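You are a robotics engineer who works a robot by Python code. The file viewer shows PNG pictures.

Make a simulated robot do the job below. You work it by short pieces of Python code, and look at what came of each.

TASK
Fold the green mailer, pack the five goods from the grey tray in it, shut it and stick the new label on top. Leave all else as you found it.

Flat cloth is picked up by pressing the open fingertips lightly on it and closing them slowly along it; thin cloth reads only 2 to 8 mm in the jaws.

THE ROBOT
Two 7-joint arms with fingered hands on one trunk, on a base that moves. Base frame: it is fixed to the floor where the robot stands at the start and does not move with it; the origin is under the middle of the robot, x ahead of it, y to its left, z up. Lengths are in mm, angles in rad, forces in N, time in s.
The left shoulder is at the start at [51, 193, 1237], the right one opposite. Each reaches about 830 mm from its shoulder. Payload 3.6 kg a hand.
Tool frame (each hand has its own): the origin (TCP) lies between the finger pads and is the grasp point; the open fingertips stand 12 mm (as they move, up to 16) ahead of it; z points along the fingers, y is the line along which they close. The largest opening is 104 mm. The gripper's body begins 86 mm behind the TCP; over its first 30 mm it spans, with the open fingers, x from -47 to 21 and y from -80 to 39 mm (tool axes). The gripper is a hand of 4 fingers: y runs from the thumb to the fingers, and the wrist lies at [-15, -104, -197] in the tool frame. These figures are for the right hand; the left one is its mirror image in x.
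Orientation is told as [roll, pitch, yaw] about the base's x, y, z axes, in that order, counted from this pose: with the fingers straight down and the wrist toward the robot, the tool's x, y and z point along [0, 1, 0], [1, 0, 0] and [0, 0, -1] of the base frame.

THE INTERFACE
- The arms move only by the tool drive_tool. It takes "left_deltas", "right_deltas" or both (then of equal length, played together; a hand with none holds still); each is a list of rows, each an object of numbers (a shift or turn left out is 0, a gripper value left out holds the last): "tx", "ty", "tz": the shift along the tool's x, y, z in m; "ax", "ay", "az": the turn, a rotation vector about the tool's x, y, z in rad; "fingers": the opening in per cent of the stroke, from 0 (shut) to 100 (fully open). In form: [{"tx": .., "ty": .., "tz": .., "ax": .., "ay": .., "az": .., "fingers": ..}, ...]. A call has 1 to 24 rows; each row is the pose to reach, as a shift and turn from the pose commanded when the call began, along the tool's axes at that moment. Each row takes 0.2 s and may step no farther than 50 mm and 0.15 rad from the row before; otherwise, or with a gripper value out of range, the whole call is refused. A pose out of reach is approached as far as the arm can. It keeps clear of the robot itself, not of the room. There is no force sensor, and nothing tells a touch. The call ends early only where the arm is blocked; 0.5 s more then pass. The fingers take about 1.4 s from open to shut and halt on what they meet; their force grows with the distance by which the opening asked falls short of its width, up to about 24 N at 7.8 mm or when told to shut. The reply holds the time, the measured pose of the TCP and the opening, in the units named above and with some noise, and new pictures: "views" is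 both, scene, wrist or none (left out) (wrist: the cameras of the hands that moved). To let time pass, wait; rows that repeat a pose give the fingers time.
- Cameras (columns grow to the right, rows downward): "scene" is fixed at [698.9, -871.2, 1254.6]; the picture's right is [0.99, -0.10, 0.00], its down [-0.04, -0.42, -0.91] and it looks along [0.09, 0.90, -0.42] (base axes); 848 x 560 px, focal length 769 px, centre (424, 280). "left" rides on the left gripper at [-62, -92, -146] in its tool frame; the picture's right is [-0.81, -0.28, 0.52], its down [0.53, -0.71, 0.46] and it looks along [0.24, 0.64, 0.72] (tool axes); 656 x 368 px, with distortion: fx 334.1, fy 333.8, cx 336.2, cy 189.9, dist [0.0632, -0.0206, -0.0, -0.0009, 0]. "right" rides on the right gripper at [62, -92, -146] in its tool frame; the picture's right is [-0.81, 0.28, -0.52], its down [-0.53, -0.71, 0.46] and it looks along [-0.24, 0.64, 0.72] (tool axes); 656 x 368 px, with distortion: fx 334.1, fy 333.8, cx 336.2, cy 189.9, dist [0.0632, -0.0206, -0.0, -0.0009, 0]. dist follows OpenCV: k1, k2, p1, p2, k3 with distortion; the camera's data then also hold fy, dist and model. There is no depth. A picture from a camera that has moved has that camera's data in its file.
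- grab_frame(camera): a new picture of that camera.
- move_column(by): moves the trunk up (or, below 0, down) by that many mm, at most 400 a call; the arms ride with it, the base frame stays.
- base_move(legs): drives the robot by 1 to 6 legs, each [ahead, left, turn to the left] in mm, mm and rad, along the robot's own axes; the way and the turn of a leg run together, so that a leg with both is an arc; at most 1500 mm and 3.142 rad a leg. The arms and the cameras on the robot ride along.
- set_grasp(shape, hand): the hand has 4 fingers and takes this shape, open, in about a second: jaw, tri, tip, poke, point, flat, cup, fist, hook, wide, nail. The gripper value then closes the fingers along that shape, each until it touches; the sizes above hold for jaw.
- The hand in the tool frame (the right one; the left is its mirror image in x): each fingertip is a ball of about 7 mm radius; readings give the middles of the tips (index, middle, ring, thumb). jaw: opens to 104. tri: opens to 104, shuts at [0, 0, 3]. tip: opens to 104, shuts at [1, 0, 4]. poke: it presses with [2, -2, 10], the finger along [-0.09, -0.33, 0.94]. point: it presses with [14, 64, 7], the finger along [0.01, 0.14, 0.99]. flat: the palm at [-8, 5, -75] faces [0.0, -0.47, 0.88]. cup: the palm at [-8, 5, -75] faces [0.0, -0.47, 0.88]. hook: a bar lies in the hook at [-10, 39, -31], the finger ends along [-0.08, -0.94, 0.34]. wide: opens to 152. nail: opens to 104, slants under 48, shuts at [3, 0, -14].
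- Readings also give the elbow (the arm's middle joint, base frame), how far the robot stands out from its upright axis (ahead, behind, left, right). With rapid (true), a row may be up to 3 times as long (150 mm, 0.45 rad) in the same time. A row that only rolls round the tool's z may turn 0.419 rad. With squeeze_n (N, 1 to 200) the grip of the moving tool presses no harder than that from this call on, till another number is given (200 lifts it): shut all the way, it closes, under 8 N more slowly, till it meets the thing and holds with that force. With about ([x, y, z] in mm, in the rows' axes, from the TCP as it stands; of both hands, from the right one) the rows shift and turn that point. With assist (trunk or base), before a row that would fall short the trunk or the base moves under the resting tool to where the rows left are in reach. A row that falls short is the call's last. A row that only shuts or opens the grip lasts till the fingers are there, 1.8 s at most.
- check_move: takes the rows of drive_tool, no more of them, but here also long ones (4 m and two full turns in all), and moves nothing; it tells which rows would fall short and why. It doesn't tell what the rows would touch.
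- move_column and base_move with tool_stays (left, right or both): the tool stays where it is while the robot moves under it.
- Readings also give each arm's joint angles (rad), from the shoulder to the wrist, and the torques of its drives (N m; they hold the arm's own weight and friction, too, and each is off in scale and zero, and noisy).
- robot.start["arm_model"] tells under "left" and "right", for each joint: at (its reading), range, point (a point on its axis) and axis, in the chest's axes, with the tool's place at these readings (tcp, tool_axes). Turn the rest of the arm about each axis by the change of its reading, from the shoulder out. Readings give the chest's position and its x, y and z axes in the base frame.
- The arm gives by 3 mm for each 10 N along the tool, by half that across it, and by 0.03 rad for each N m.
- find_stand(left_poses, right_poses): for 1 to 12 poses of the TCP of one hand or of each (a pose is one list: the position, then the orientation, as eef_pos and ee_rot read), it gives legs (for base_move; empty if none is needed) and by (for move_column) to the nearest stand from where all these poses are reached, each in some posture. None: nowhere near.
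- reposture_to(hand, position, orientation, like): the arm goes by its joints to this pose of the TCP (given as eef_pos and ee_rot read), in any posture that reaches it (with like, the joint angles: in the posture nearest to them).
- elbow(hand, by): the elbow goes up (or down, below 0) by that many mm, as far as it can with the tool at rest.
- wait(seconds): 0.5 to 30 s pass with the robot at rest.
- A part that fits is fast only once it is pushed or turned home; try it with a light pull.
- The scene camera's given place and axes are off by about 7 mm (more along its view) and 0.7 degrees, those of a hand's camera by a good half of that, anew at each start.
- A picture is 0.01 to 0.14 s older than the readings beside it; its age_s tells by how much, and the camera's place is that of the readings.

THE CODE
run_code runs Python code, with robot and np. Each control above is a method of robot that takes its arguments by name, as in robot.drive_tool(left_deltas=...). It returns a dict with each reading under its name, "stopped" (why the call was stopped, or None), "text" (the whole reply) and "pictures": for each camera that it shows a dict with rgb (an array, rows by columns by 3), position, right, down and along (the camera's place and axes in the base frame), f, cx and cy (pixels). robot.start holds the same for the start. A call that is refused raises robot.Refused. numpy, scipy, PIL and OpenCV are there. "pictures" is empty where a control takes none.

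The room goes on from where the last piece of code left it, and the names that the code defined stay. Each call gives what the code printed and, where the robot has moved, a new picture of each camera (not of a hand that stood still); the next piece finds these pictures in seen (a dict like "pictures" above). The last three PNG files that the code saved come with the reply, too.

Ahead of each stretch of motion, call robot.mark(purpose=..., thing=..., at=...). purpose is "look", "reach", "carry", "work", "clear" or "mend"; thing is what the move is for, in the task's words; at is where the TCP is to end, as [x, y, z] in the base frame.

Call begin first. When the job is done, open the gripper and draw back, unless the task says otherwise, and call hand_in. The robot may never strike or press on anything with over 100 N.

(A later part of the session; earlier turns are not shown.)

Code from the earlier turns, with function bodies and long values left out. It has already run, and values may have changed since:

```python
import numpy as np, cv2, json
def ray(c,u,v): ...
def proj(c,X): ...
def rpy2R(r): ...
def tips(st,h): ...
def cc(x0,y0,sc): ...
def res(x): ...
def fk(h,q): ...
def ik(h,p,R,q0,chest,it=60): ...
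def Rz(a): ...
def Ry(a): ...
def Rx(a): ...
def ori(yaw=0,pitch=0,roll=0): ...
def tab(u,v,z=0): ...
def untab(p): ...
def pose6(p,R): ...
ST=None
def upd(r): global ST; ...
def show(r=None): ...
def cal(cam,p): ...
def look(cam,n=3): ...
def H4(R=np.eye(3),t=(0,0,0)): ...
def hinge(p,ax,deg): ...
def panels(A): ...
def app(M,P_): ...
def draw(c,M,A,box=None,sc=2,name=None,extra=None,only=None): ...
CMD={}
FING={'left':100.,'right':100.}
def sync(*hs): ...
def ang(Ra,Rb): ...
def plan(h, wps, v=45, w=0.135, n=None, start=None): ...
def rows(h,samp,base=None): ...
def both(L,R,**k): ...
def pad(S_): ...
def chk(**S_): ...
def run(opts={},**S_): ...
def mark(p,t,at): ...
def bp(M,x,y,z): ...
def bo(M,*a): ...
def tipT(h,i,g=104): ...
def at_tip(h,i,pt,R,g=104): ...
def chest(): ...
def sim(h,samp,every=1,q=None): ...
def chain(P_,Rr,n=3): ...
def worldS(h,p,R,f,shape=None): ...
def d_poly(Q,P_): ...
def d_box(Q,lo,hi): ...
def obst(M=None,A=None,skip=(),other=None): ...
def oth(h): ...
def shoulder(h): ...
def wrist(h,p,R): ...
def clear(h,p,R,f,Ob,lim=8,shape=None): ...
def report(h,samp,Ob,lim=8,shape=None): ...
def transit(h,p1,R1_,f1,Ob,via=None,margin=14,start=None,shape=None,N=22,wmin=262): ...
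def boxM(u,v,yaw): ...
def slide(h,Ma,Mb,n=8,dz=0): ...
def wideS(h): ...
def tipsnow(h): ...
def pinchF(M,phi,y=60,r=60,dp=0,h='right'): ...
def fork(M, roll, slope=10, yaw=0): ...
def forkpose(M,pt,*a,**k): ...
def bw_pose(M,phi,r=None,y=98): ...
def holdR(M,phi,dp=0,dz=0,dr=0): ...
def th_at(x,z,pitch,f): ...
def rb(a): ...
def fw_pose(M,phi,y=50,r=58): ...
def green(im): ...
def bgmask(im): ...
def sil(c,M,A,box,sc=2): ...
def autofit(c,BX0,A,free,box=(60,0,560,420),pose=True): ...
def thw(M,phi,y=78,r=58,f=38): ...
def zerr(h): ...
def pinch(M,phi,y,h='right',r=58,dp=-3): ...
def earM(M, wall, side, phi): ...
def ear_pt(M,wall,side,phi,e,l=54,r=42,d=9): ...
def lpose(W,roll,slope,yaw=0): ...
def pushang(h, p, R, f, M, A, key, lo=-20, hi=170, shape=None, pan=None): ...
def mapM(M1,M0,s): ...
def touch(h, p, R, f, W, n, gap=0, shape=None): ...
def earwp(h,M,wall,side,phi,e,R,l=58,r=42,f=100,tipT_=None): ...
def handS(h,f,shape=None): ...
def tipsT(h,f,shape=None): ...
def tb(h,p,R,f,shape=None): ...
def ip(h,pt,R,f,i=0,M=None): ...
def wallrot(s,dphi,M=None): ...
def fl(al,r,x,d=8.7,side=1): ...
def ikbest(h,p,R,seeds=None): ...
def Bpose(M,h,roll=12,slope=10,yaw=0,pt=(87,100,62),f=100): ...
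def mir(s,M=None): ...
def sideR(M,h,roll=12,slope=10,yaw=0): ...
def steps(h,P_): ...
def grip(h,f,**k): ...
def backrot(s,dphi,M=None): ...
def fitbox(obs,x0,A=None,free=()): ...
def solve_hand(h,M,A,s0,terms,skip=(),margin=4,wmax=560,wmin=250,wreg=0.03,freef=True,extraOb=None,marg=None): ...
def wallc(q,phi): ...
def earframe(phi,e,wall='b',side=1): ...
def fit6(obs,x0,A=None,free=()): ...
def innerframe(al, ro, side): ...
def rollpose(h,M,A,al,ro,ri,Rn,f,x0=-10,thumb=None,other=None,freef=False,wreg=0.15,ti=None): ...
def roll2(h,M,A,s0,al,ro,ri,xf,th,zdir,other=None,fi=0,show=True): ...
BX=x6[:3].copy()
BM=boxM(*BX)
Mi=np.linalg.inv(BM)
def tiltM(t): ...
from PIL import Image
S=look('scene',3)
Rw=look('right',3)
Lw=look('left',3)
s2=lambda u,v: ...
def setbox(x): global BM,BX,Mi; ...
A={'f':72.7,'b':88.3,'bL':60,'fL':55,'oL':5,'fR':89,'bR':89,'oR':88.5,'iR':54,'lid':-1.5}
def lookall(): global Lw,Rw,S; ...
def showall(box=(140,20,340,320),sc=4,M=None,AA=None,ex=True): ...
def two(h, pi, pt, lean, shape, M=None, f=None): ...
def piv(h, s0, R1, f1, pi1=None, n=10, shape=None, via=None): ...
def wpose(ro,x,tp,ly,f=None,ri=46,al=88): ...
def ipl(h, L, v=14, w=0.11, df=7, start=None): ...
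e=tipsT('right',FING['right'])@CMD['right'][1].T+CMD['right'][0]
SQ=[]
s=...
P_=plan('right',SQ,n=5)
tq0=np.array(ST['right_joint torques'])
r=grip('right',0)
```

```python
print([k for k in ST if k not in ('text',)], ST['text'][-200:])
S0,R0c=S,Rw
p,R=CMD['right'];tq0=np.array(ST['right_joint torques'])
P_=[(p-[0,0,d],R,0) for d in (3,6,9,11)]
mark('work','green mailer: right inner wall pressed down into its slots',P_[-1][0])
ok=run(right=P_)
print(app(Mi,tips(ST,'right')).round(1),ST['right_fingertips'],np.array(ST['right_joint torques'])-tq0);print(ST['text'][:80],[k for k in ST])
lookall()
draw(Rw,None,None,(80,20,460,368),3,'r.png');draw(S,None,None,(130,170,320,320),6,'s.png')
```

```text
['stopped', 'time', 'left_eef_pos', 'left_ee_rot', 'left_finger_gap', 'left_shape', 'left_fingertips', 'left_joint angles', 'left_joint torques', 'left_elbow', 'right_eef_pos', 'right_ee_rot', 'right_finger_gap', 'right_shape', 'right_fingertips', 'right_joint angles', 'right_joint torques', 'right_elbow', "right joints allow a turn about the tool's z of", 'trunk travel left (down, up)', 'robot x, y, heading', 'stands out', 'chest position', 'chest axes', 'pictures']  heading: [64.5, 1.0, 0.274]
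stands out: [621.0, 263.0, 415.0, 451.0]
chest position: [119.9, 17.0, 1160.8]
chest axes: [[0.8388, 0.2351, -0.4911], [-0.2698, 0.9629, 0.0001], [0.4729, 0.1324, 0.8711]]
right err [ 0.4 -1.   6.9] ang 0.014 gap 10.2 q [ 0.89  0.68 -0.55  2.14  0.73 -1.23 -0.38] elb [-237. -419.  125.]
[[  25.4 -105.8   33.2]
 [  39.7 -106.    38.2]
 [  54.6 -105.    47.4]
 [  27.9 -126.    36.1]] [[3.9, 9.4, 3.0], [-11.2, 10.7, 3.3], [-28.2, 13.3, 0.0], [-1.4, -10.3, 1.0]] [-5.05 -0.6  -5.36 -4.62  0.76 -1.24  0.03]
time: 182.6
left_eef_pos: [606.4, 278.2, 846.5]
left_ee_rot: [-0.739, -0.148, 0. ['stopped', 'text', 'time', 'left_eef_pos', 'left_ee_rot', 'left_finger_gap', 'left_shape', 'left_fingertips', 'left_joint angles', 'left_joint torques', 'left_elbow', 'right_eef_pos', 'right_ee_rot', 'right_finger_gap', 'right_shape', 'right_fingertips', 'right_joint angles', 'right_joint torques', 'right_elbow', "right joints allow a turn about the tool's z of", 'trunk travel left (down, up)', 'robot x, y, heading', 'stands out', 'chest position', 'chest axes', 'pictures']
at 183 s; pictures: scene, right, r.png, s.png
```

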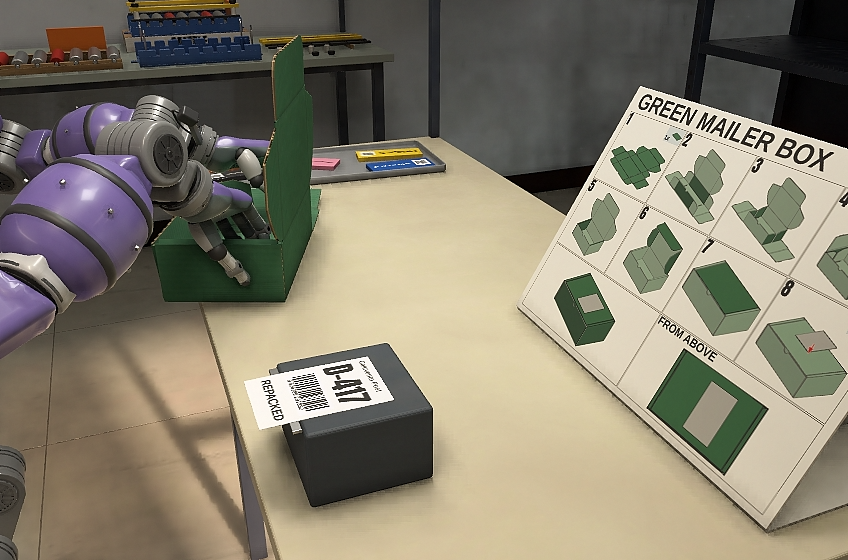

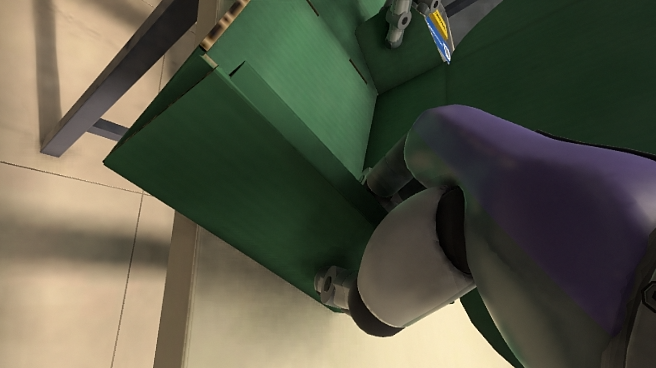

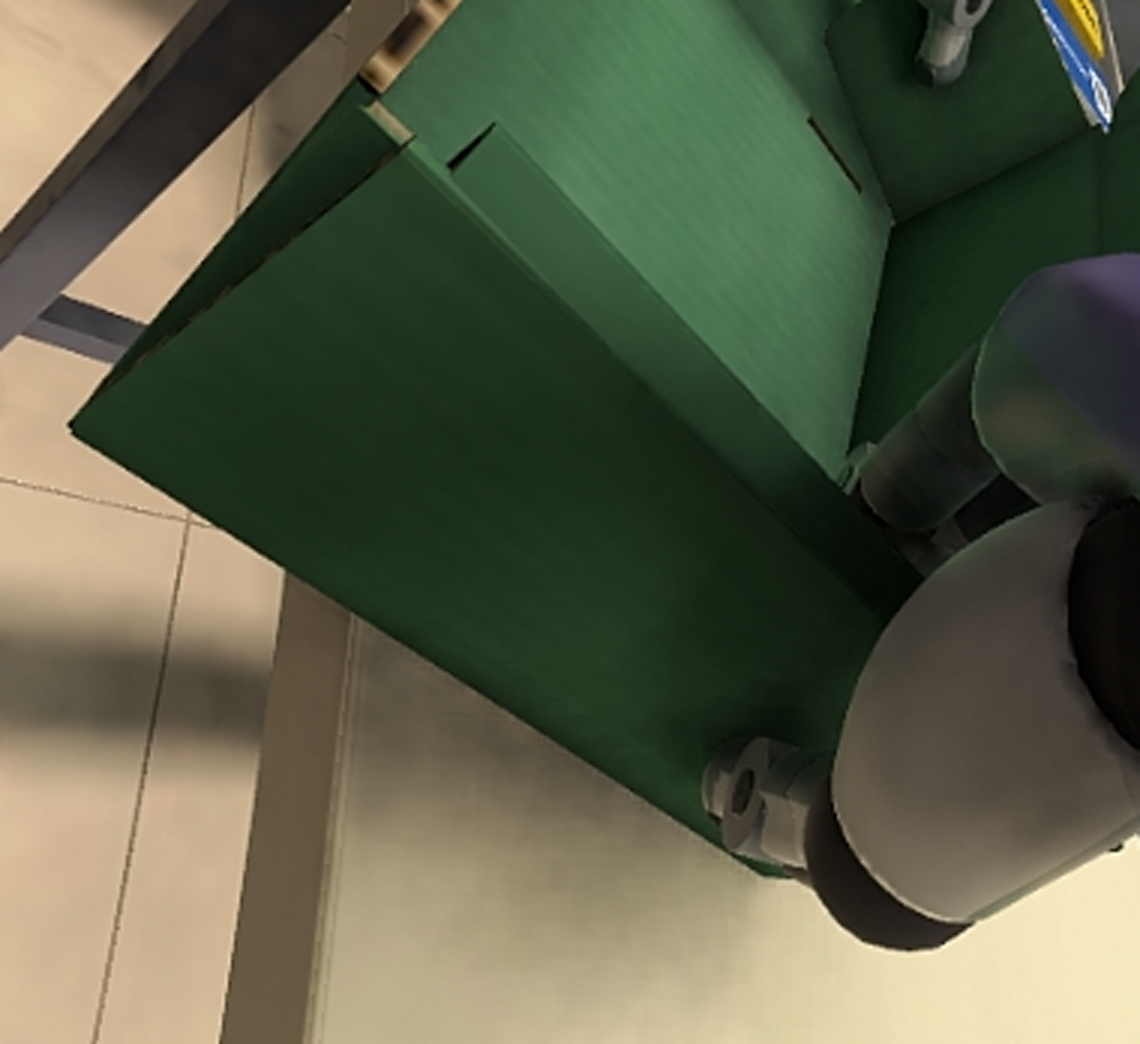

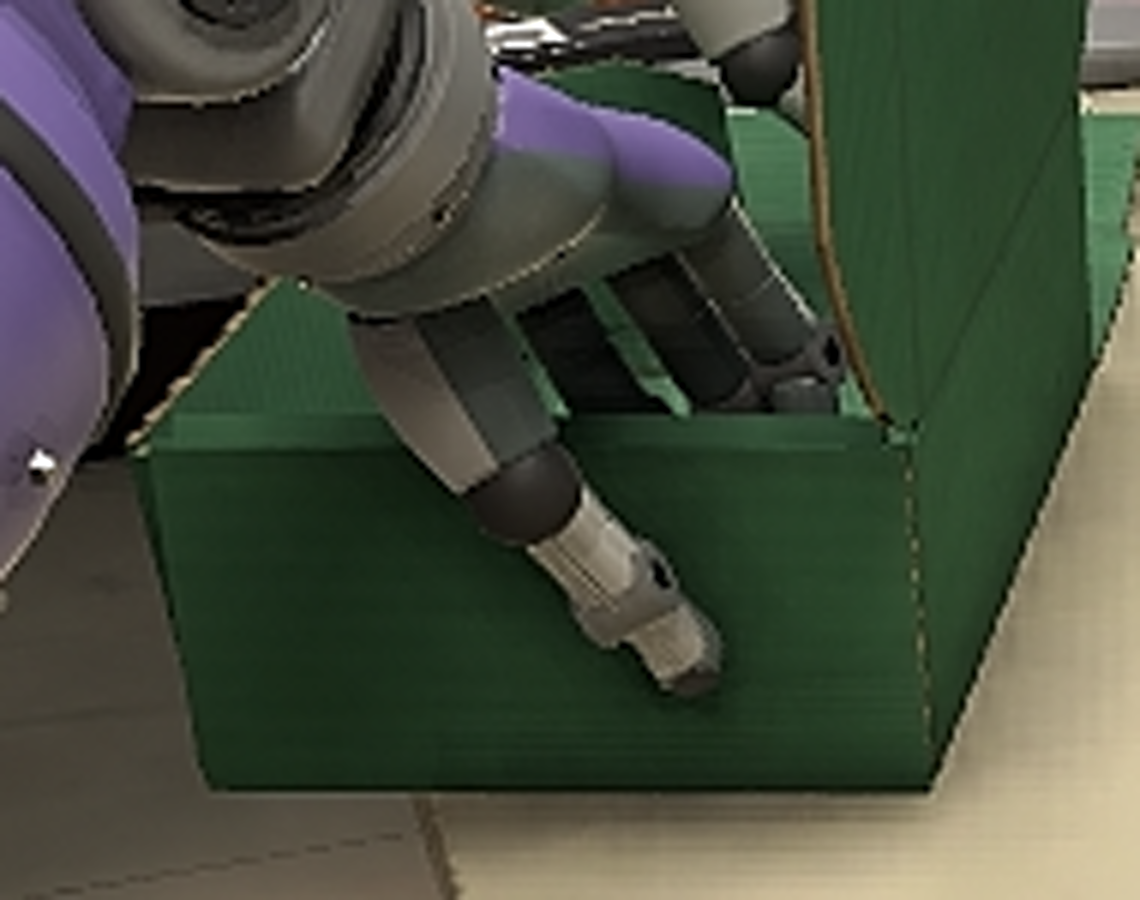

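```python
c3=cc(80,20,3);c6=cc(130,170,6)
obs=[(S,c6(208,792),'oR',0),(S,c6(934,794),'oR',1),(S,c6(908,450),'oR',2),(S,c6(150,455),'oR',3),(S,c6(133,440),'f',6),
(Rw,c3(72,430),'oR',0),(Rw,c3(408,146),'oR',3),(Rw,c3(370,82),'f',6),(Rw,c3(892,222),'b',3),(Rw,c3(812,119),'sL1',3),(Rw,c3(861,190),'sL1',2),(Rw,c3(826,40),'bL',1)]
x=fitbox(obs,BX,{**A,'f':85,'oR':90},('f','oR','bL'))
Mn=boxM(*x[:3]);Mni=np.linalg.inv(Mn)
def onplane(c,uv,M,ax,val):
    o,d=ray(c,*uv);Mi_=np.linalg.inv(M);o=app(Mi_,o)[0];d=Mi_[:3,:3]@d;return o+d*(val-o[ax])/d[ax]
print('cam',app(Mni,Rw['position']).round())
for uv in [(408,146),(413,138)]: print(onplane(Rw,c3(*uv),Mn,0,-78).round(1))
for uv in [(453,174),(447,166),(496,123),(491,124)]: print(onplane(Rw,c3(*uv),Mn,0,-73).round(1))
g=cv2.resize(Rw['rgb'][35:105,185:275],None,fx=12,fy=12,interpolation=cv2.INTER_CUBIC);Image.fromarray(np.clip(g*1.5,0,255).astype('uint8')).save('z.png')
g=cv2.resize(S['rgb'][228:258,145:205],None,fx=18,fy=18,interpolation=cv2.INTER_CUBIC);Image.fromarray(np.clip(g*1.5,0,255).astype('uint8')).save('z2.png')
```

```text
[ 78.3 -40.3 -22.4] {'f': 84.5, 'oR': 89.6, 'bL': 53.8} median 2.4 bad [('oR', 0, 5)]
cam [[ -89. -198.  148.]]
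[ -78.  -120.5   78.1]
[ -78.  -118.7   77.6]
[ -73.  -115.9   75.5]
[ -73.  -111.    71.3]
[ -73.  -108.9   78.3]
[ -73.  -107.7   76.8]
at 183 s; pictures: z.png, z2.png
```

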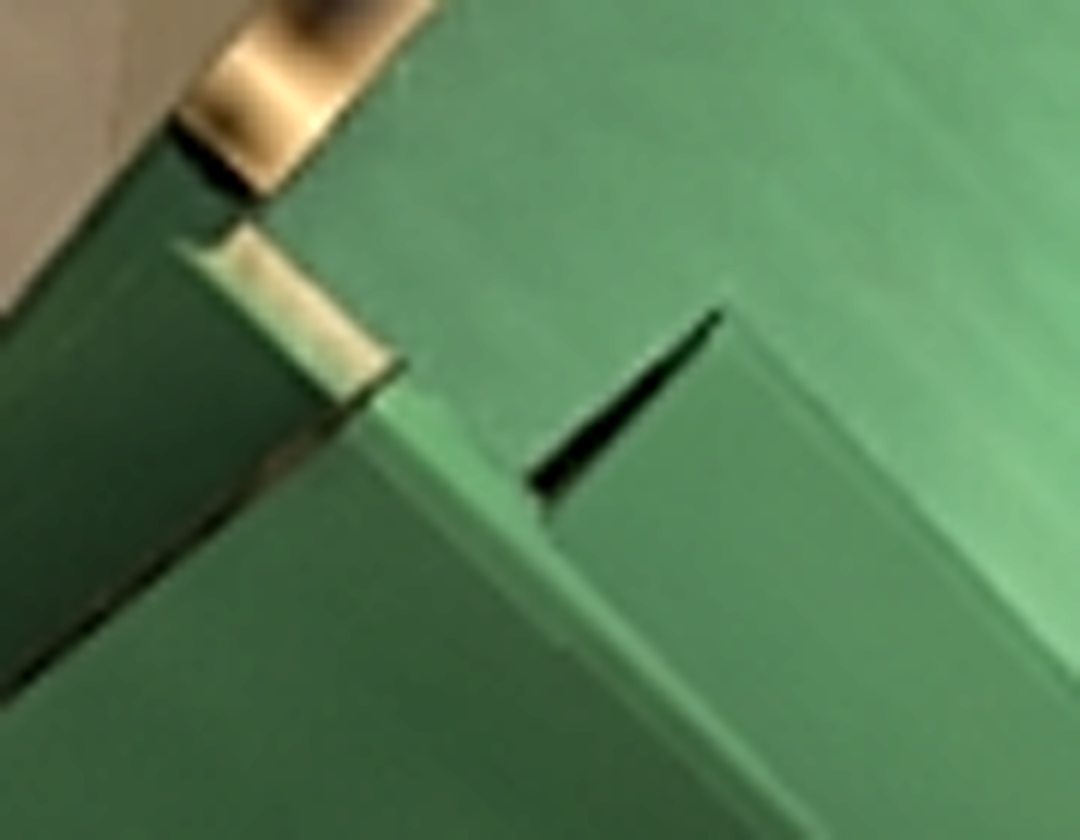

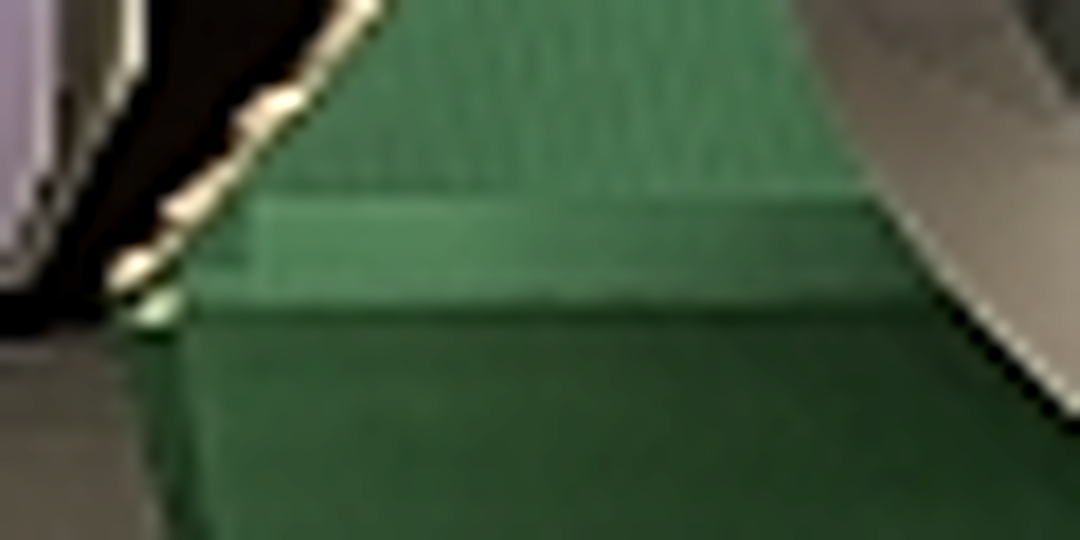

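```python
p,R=CMD['right']
ok=run(dict(squeeze_n=11),right=[(p-[0,0,1.5],R,0),(p-[0,0,3],R,0),(p-[0,0,3],R,0)])
print(app(Mi,tips(ST,'right')).round(1),ST['right_fingertips'],np.array(ST['right_joint torques'])-tq0);print(ST['text'][:80],len(ST))
lookall()
def zooms():
    g=cv2.resize(Rw['rgb'][20:120,170:300],None,fx=8,fy=8,interpolation=cv2.INTER_CUBIC);Image.fromarray(np.clip(g*1.5,0,255).astype('uint8')).save('z.png')
    g=cv2.resize(S['rgb'][228:258,145:205],None,fx=18,fy=18,interpolation=cv2.INTER_CUBIC);Image.fromarray(np.clip(g*1.5,0,255).astype('uint8')).save('z2.png')
zooms();draw(S,None,None,(130,170,320,320),6,'s.png')
```

```text
right err [ 1.  -0.9  9. ] ang 0.017 gap 11.4 q [ 0.88  0.67 -0.55  2.14  0.73 -1.22 -0.38] elb [-238. -417.  126.]
[[  23.7 -106.6   31.4]
 [  39.9 -107.3   37.7]
 [  53.2 -106.2   46.7]
 [  27.2 -126.8   34.9]] [[6.2, 8.0, 3.0], [-11.1, 9.0, 2.9], [-26.6, 11.7, -0.8], [-0.2, -11.6, 0.8]] [-7.3   0.95 -5.59 -5.38  0.93 -2.39 -0.01]
time: 183.6
left_eef_pos: [606.3, 278.2, 846.5]
left_ee_rot: [-0.739, -0.149, 0. 26
at 184 s; pictures: scene, z.png, z2.png, s.png
```

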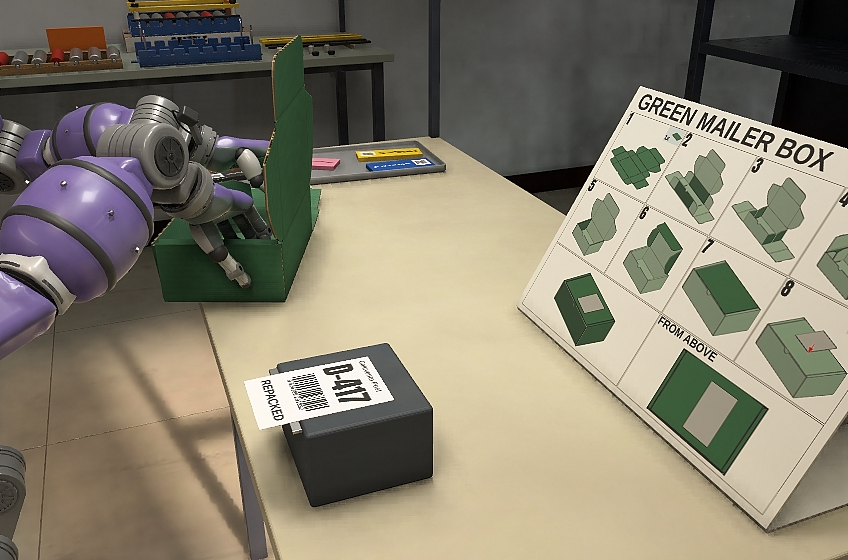

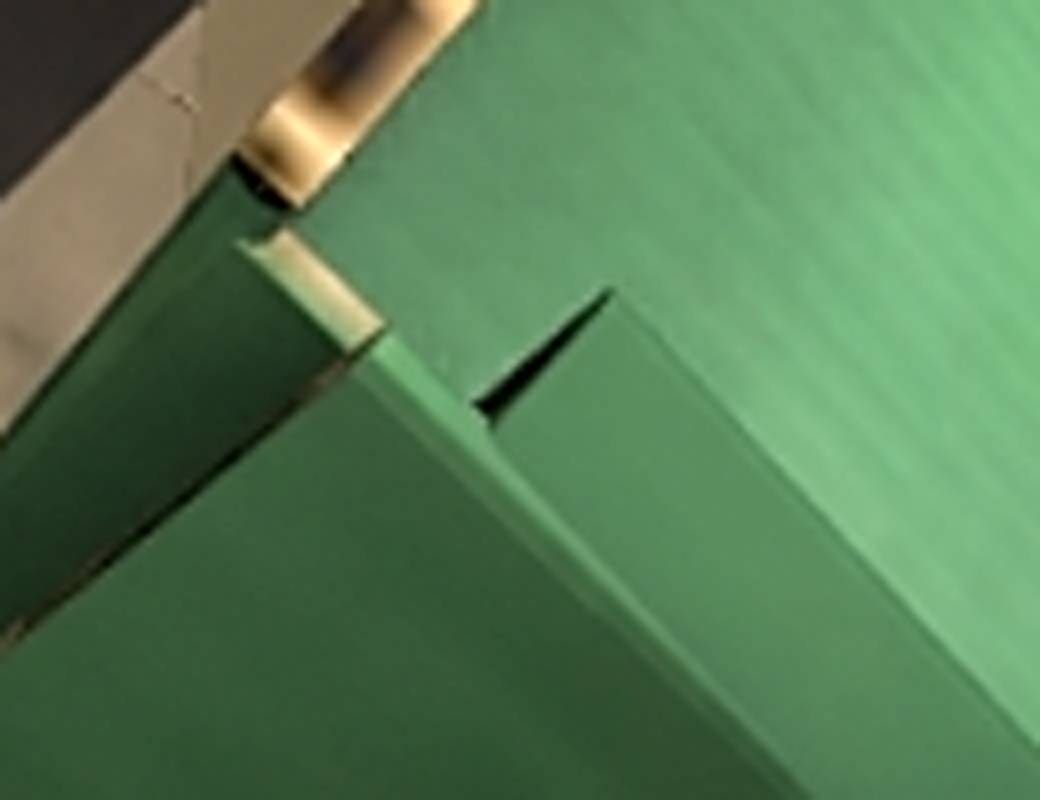

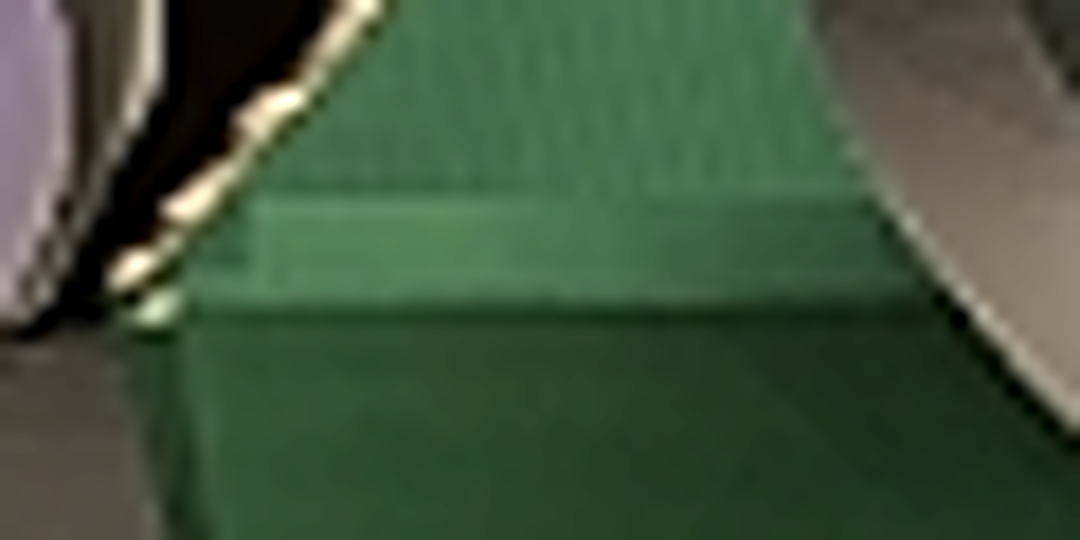

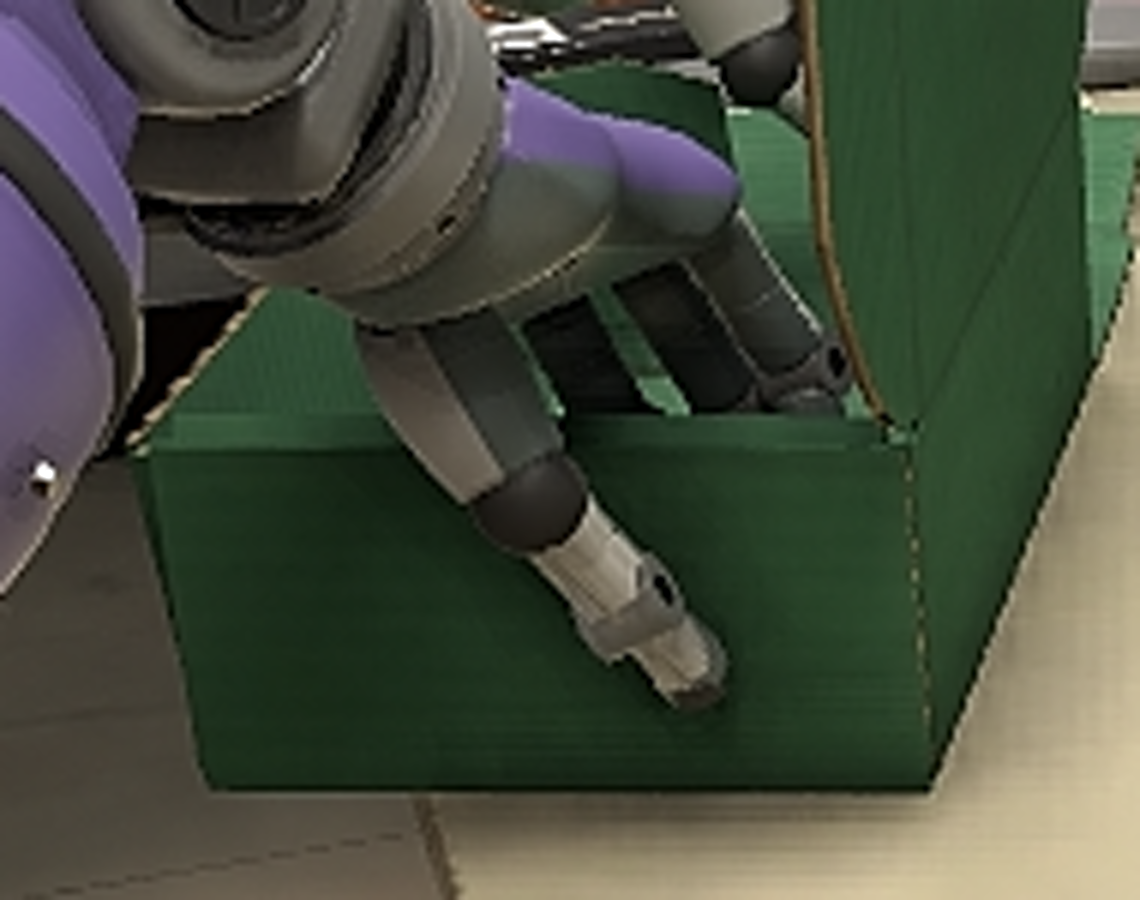

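```python
A.update(f=85,b=89,oR=90,iR=178,fR=90,bR=90,fL=53,bL=56,oL=6,iL=0)
Rl=BM[:3,:3].T@CMD['left'][1];print(Rl.round(2),app(Mi,CMD['left'][0]).round())
Ob=obst(BM,A,other=oth('right'))
p,R=CMD['left']
for d in (0,15,30,45,60,80):
    print(d,clear('left',p-R[:,2]*d*0.6+[0,0,d*.6],R,20,Ob,25))
M2=boxM(88,-50,14)
sR2=mapM(M2,BM,(CMD['right'][0]+[0,0,8.5],CMD['right'][1],0))
print('right at target',clear('right',*sR2,obst(),60),ikbest('right',sR2[0],sR2[1],[ST['right_joint angles']]))
def camof(h,p,R):
    c=dict(Lw if h=='left' else Rw);p0=np.array(ST[h+'_eef_pos']);R0_=rpy2R(ST[h+'_ee_rot']);T=R@R0_.T
    c['position']=p+T@(np.array(c['position'])-p0)
    for k in('right','down','along'): c[k]=T@np.array(c[k])
    return c
Ob2=obst(M2,A,other=worldS('right',*sR2))
tg=app(M2,np.array([[-56,-113,1],[-25,-113,1],[25,-113,1],[56,-113,1],[0,-113,80.]]))
for roll,slope,yaw,pt in [(18,-6,0,(-55,250,5)),(18,10,0,(-55,250,100)),(30,30,0,(-30,180,130)),(18,45,0,(-20,150,130)),(0,55,-20,(-10,140,120)),(0,60,-40,(-10,140,120))]:
    R=sideR(M2,'left',roll,slope,yaw);s=ip('left',pt,R,50,M=M2);c=camof('left',s[0],R)
    print((roll,slope,yaw),'cam',app(np.linalg.inv(M2),c['position']).round(),proj(c,tg).round().tolist(),clear('left',*s,Ob2,30),'da %.2f'%ang(R,CMD['left'][1]))
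```

```text
[[-0.55  0.56  0.62]
 [ 0.51  0.81 -0.29]
 [-0.67  0.15 -0.73]] [[ 41. 143.  47.]]
0 W334 f:wr1 19, fL:th_1 7, bL:th_9 13, oL:f2_9 18
15 W323 fL:th_2 17, bL:f0_9 14
30 W313 bL:f0_9 15
45 W303 bL:f1_9 22
60 W294 
80 W282 
right at target W466 table:f0_9 24 [ 1.36  0.66 -0.84  1.5   1.52 -1.18 -1.33] e0/0.00 m0.83 j6 W466 elb[-147. -409.  193.]
(18, -6, 0) cam [[-168.  406.   88.]] [[431.0, 312.0], [428.0, 291.0], [423.0, 259.0], [420.0, 241.0], [480.0, 267.0]] W414 table:f0_6 17, iL:f0_9 0 da 1.07
(18, 10, 0) cam [[-168.  377.  223.]] [[439.0, 314.0], [436.0, 292.0], [430.0, 261.0], [427.0, 243.0], [484.0, 264.0]] W290  da 0.82
(30, 30, 0) cam [[-120.  247.  308.]] [[483.0, 326.0], [482.0, 300.0], [480.0, 260.0], [480.0, 238.0], [542.0, 273.0]] W192  da 0.65
(18, 45, 0) cam [[-133.  184.  304.]] [[543.0, 317.0], [533.0, 286.0], [518.0, 243.0], [510.0, 219.0], [586.0, 235.0]] W181  da 0.39
(0, 55, -20) cam [[-128.  221.  274.]] [[528.0, 195.0], [504.0, 179.0], [469.0, 155.0], [450.0, 142.0], [515.0, 111.0]] W260  da 0.70
(0, 60, -40) cam [[-102.  246.  277.]] [[476.0, 138.0], [452.0, 130.0], [415.0, 118.0], [395.0, 111.0], [446.0, 66.0]] W328  da 1.04
at 184 s; pictures: none, as the robot has not moved
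```

```python
for roll,slope,yaw,pt in [(18,30,0,(30,90,125)),(18,30,-10,(30,60,125)),(10,25,-15,(20,40,120)),(0,35,-15,(20,40,120)),(10,15,-15,(25,60,130)),(18,20,0,(35,60,125)),(0,25,-10,(35,50,120))]:
    R=sideR(BM,'left',roll,slope,yaw);s=ip('left',pt,R,20);c=camof('left',s[0],R)
    tg=app(BM,np.array([[-56,-113,1],[-25,-113,1],[25,-113,1],[56,-113,1],[0,-113,80.]]))
    print((roll,slope,yaw),'cam',app(Mi,c['position']).round(),proj(c,tg).round().astype(int).tolist(),clear('left',*s,Ob,35),'da %.2f'%ang(R,CMD['left'][1]),ikbest('left',s[0],R,[ST['left_joint angles']]))
```

```text
(18, 30, 0) cam [[-62. 171. 278.]] [[455, 400], [449, 363], [439, 310], [434, 282], [510, 321]] W447 lid:f0_3 22, bL:f2_5 26, dL:f0_3 17 da 0.93 [ 1.24  0.74 -0.64  1.61  1.62 -1.08  0.68] e0/0.00 m0.91 j4 W447 elb[-174.  347.  186.]
(18, 30, -10) cam [[-46. 156. 278.]] [[435, 361], [426, 327], [412, 278], [405, 251], [478, 282]] W473 lid:f0_3 12, bL:f2_3 30, dL:f0_2 15 da 1.08 [ 1.32  0.66 -0.69  1.5   1.7  -1.18  0.53] e0/0.00 m0.82 j6 W473 elb[-150.  325.  189.]
(10, 25, -15) cam [[-54. 163. 253.]] [[409, 342], [395, 310], [376, 265], [366, 240], [441, 255]] W498 b:f2_3 30, lid:f1_3 18, bL:f2_1 31, dL:palm 19 da 1.24 [ 1.25  0.57 -0.61  1.39  1.82 -1.26  0.26] e0/0.00 m0.75 j6 W498 elb[-151.  303.  167.]
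(0, 35, -15) cam [[-69. 153. 253.]] [[450, 332], [429, 303], [399, 262], [383, 239], [459, 235]] W491 b:f2_3 34, lid:f1_3 15, dL:palm 16 da 1.27 [ 1.28  0.59 -0.65  1.42  1.81 -1.22  0.07] e0/0.00 m0.78 j6 W491 elb[-148.  309.  175.]
(10, 15, -15) cam [[-44. 204. 244.]] [[379, 352], [369, 321], [354, 277], [345, 252], [418, 273]] W533 b:f2_3 27, lid:f0_3 13, bL:f2_2 22, dL:palm 13 da 1.32 [ 1.25  0.49 -0.49  1.2   1.9  -1.39  0.21] e0/0.00 m0.62 j6 W533 elb[-145.  285.  160.]
(18, 20, 0) cam [[-57. 167. 262.]] [[392, 407], [388, 368], [384, 315], [381, 286], [451, 329]] W454 b:f2_3 33, lid:f0_3 12, bL:f2_3 24, dL:f0_3 15 da 1.03 [ 1.15  0.64 -0.55  1.57  1.67 -1.07  0.67] e0/0.00 m0.94 j6 W454 elb[-178.  324.  158.]
(0, 25, -10) cam [[-60. 176. 236.]] [[436, 377], [418, 343], [392, 296], [378, 271], [459, 278]] W509 b:f2_3 20, lid:f1_3 3, bL:f2_2 24, dL:f2_3 7 da 1.23 [ 1.2   0.51 -0.51  1.32  1.83 -1.25  0.07] e0/0.00 m0.76 j6 W509 elb[-154.  289.  153.]
at 184 s; pictures: none, as the robot has not moved
```

```python
def boxpath(x0,x1,n):
    return [boxM(*(np.array(x0)+(np.array(x1)-np.array(x0))*t)) for t in np.linspace(0,1,n+1)[1:]]
X2=np.array([90,-50,14.]);M2=boxM(*X2)
sRh=(CMD['right'][0]+[0,0,8.5],CMD['right'][1],0)
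p,R=CMD['left']
up=(p-R[:,2]*48+[0,0,50],R,20)
Rv=sideR(M2,'left',4,38,-18);sv=ip('left',(0,95,140),Rv,30,M=M2)
c=camof('left',sv[0],Rv);tg=app(M2,np.array([[-56,-113,1],[-25,-113,1],[25,-113,1],[56,-113,1],[0,-113,80.]]))
print('cam',app(np.linalg.inv(M2),c['position']).round(),proj(c,tg).round().astype(int).tolist(),'da',ang(R,Rv))
n=9;Ms=boxpath(BX,X2,n)
PL1=plan('left',[up],n=3,start=(p,R,20))
PL2=plan('left',[sv],n=n,start=up)
PR2=[mapM(M,BM,sRh) for M in Ms]
for a,b,M in zip(PL2,PR2,Ms): print(untab(a[0]).round(),clear('left',*a,obst(M,A,other=worldS('right',*b)),35),'|',clear('right',*b,obst(),40))
sim('left',PL1+PL2,3);print(steps('right',[sRh]+PR2))
```

```text
cam [[-90. 202. 284.]] [[459, 285], [442, 262], [416, 228], [402, 210], [467, 204]] da 0.6618368957311974
[136.  95. 134.] W277  | W317 table:f0_9 24
[124.  90. 135.] W274  | W334 table:f0_9 24
[111.  84. 136.] W272  | W353 table:f0_9 24
[ 99.  78. 136.] W273  | W372 table:f0_9 24
[ 87.  73. 137.] W275 dL:f0_3 35 | W391 table:f0_9 24
[ 74.  67. 138.] W278 dL:f1_3 34 | W410 table:f0_9 24
[ 62.  61. 139.] W282 dL:f1_3 34 | W429 table:f0_9 24
[ 50.  55. 140.] W287  | W448 table:f0_9 24
[ 37.  50. 141.] W293  | W468 table:f0_9 24
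  1 [ 0.85  0.56 -0.51  2.02  0.1  -1.09  1.52] e0 m0.49 j4 elb [-239.  305.  104.] wr [-19. 139. 194.]
  4 [ 0.87  0.66 -0.41  2.19  0.32 -1.21  1.46] e0 m0.33 j4 elb [-237.  331.  124.] wr [-40. 164. 254.]
  7 [ 0.83  0.78 -0.38  2.23  0.62 -1.08  1.37] e0 m0.28 j4 elb [-254.  362.  142.] wr [-53. 189. 258.]
  10 [ 0.82  0.89 -0.38  2.24  0.92 -0.95  1.24] e0 m0.28 j4 elb [-265.  386.  165.] wr [-57. 208. 258.]
  12 [ 0.82  0.95 -0.4   2.22  1.14 -0.88  1.1 ] e0 m0.29 j4 elb [-269.  397.  178.] wr [-57. 217. 256.]
(np.float64(9.8), np.float64(0.071))
at 184 s; pictures: none, as the robot has not moved
```

```python
mark('clear','green mailer: back left ear let go',up[0])
pr,Rr=CMD['right']
ok=run(dict(squeeze_n=200),left=[(p,R,20)]*3,right=[(pr+[0,0,4],Rr,0),sRh,sRh])
print(ST['left_fingertips'])
if ok and ST['left_finger_gap']>15:
    mark('carry','green mailer turned for its left side',PR2[-1][0])
    ok=run(left=PL1+PL2,right=[sRh]*3+PR2)
lookall();showall(box=(100,20,420,320),sc=3.5,M=M2,AA=A)
```

```text
left err [-1.3 -0.7 -1.9] ang 0.009 gap 32.6 q [ 0.84  0.54 -0.56  1.94  0.05 -1.01  1.55] elb [-243.  297.  100.]
right err [ 0.1 -1.5 -0.3] ang 0.008 gap 7.6 q [ 0.89  0.68 -0.55  2.14  0.74 -1.23 -0.38] elb [-238. -419.  125.]
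[[-5.7, 23.3, 3.7], [11.1, 22.0, 4.4], [26.9, 22.6, 0.1], [-0.2, -23.1, 2.9]]
left err [-2.2  0.1 -2.6] ang 0.007 gap 45.5 q [ 0.83  0.97 -0.43  2.22  1.14 -0.85  1.1 ] elb [-268.  397.  183.]
right err [-0.6 -1.3  0.4] ang 0.004 gap 7.5 q [ 1.26  0.56 -0.63  1.48  1.39 -1.31 -1.35] elb [-150. -387.  169.]
at 188 s; pictures: scene, right, left, s.png, r.png, l.png
```

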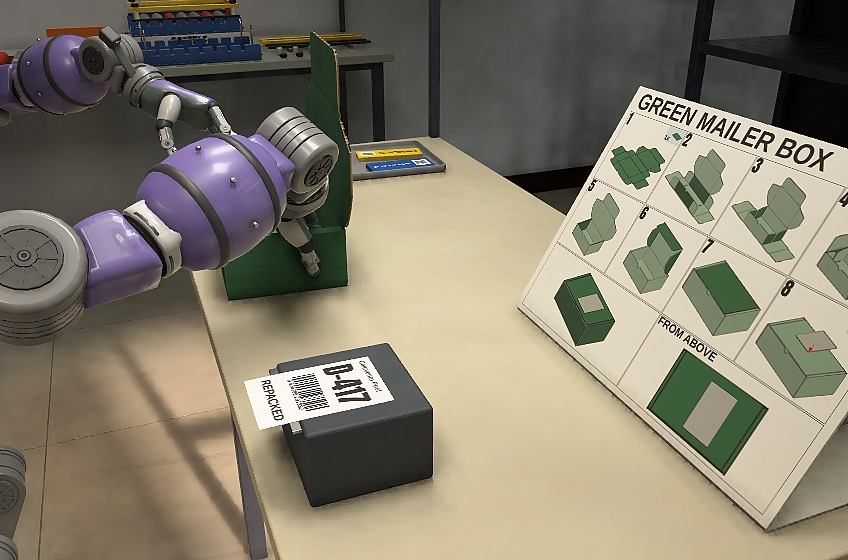

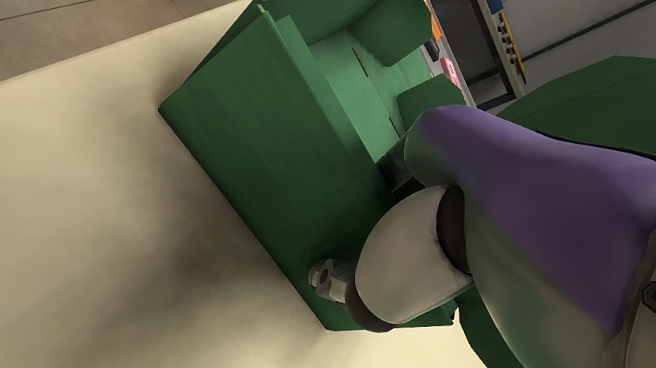

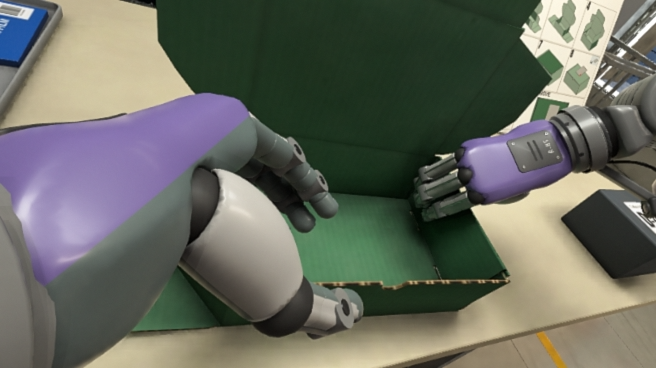

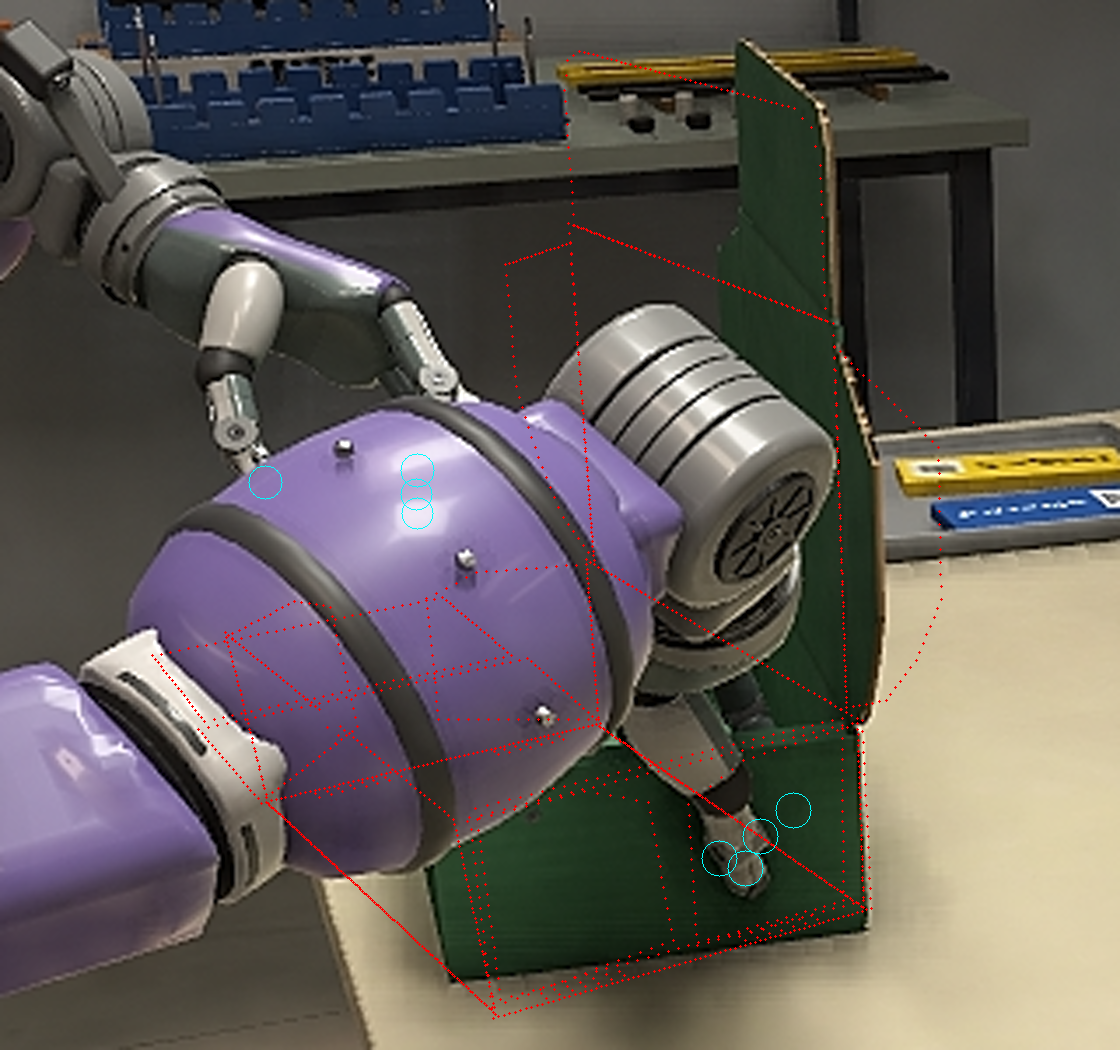

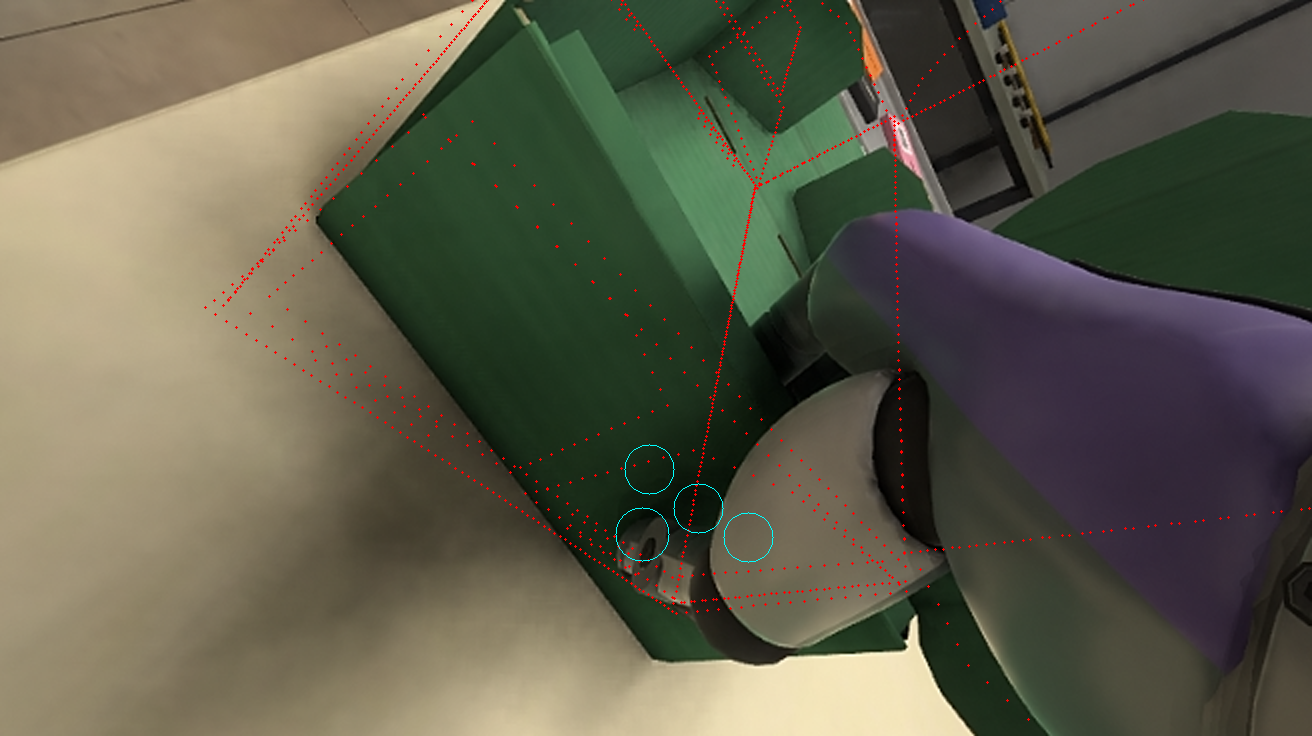

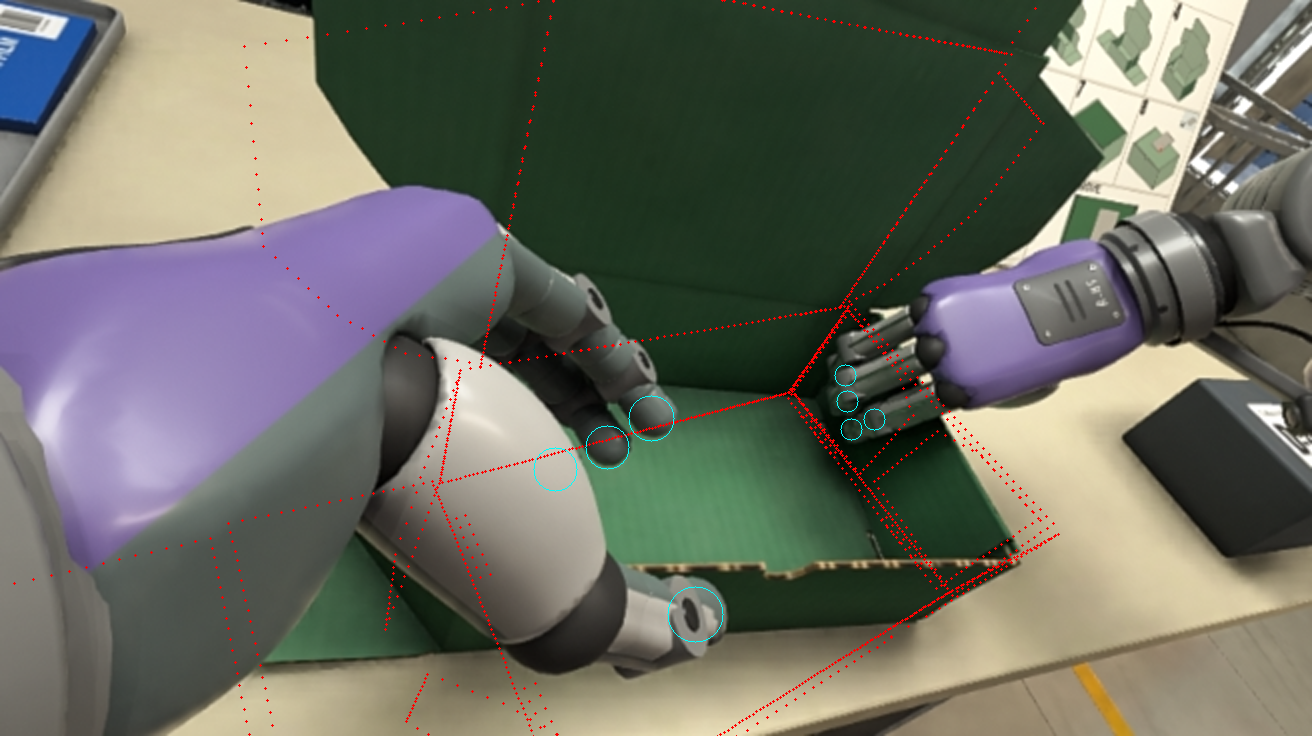

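```python
Lw=look('left',8)
g=cv2.resize(Lw['rgb'][170:300,390:520],None,fx=9,fy=9,interpolation=cv2.INTER_CUBIC).astype(float);Image.fromarray(np.clip(255*(g/255*1.8)**.8,0,255).astype('uint8')).save('z.png')
c35=cc(100,20,3.5)
obs=[(S,c35(450,981),'oR',0),(S,c35(866,930),'oR',1),(S,c35(860,733),'oR',2),(S,c35(838,328),'lid',1),(S,c35(878,462),'dR',4),(S,c35(738,212),'lid',2),
(Rw,s2(318,219),'oR',0),(Rw,s2(652,659),'oR',1),(Rw,s2(526,25),'oR',3),(Rw,s2(903,648),'oR',2),(Rw,s2(775,133),'fL',1),(Rw,s2(866,78),'fL',2),(Rw,s2(795,194),'bL',1),(Rw,s2(886,148),'bL',2),(Rw,s2(708,98),'sL0',3),(Rw,s2(736,152),'sL0',2),(Rw,s2(1230,111),'dL',4),
(Lw,s2(1017,562),'f',6),(Lw,s2(918,622),'f',0),(Lw,s2(763,565),'f',3),(Lw,s2(815,563),'f',5),(Lw,s2(1047,60),'lid',1),(Lw,s2(1103,157),'dR',4),(Lw,s2(316,78),'dL',3)]
x6,M6=fit6(obs,[120,-40,-4],A,('f','b','fL','bL','oR','lid'))
x=fitbox(obs,[120,-40,-4],A,('f','b','fL','bL','oR','lid'))
An={**A,**dict(zip(('f','b','fL','bL','oR','lid'),x6[6:]))}
draw(Lw,M6,An,(100,100,560,368),3,'l.png');draw(Rw,M6,An,None,2,'r.png')
```

```text
[ 1.275e+02 -3.840e+01 -5.500e+00  8.000e-01 -4.000e-01  1.000e-01] {'f': 81.5, 'b': 89.9, 'fL': 54.4, 'bL': 57.4, 'oR': 90.3, 'lid': 0.8} median 1.7 bad [('oR', 1, 5), ('fL', 2, 8), ('f', 0, 10)]
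[127.2 -38.6  -5.6] {'f': 81.4, 'b': 88.6, 'fL': 54.0, 'bL': 59.5, 'oR': 90.4, 'lid': 3.1} median 1.9 bad [('oR', 1, 4), ('oR', 0, 5), ('fL', 2, 7), ('f', 0, 9)]
at 188 s; pictures: z.png, l.png, r.png
```

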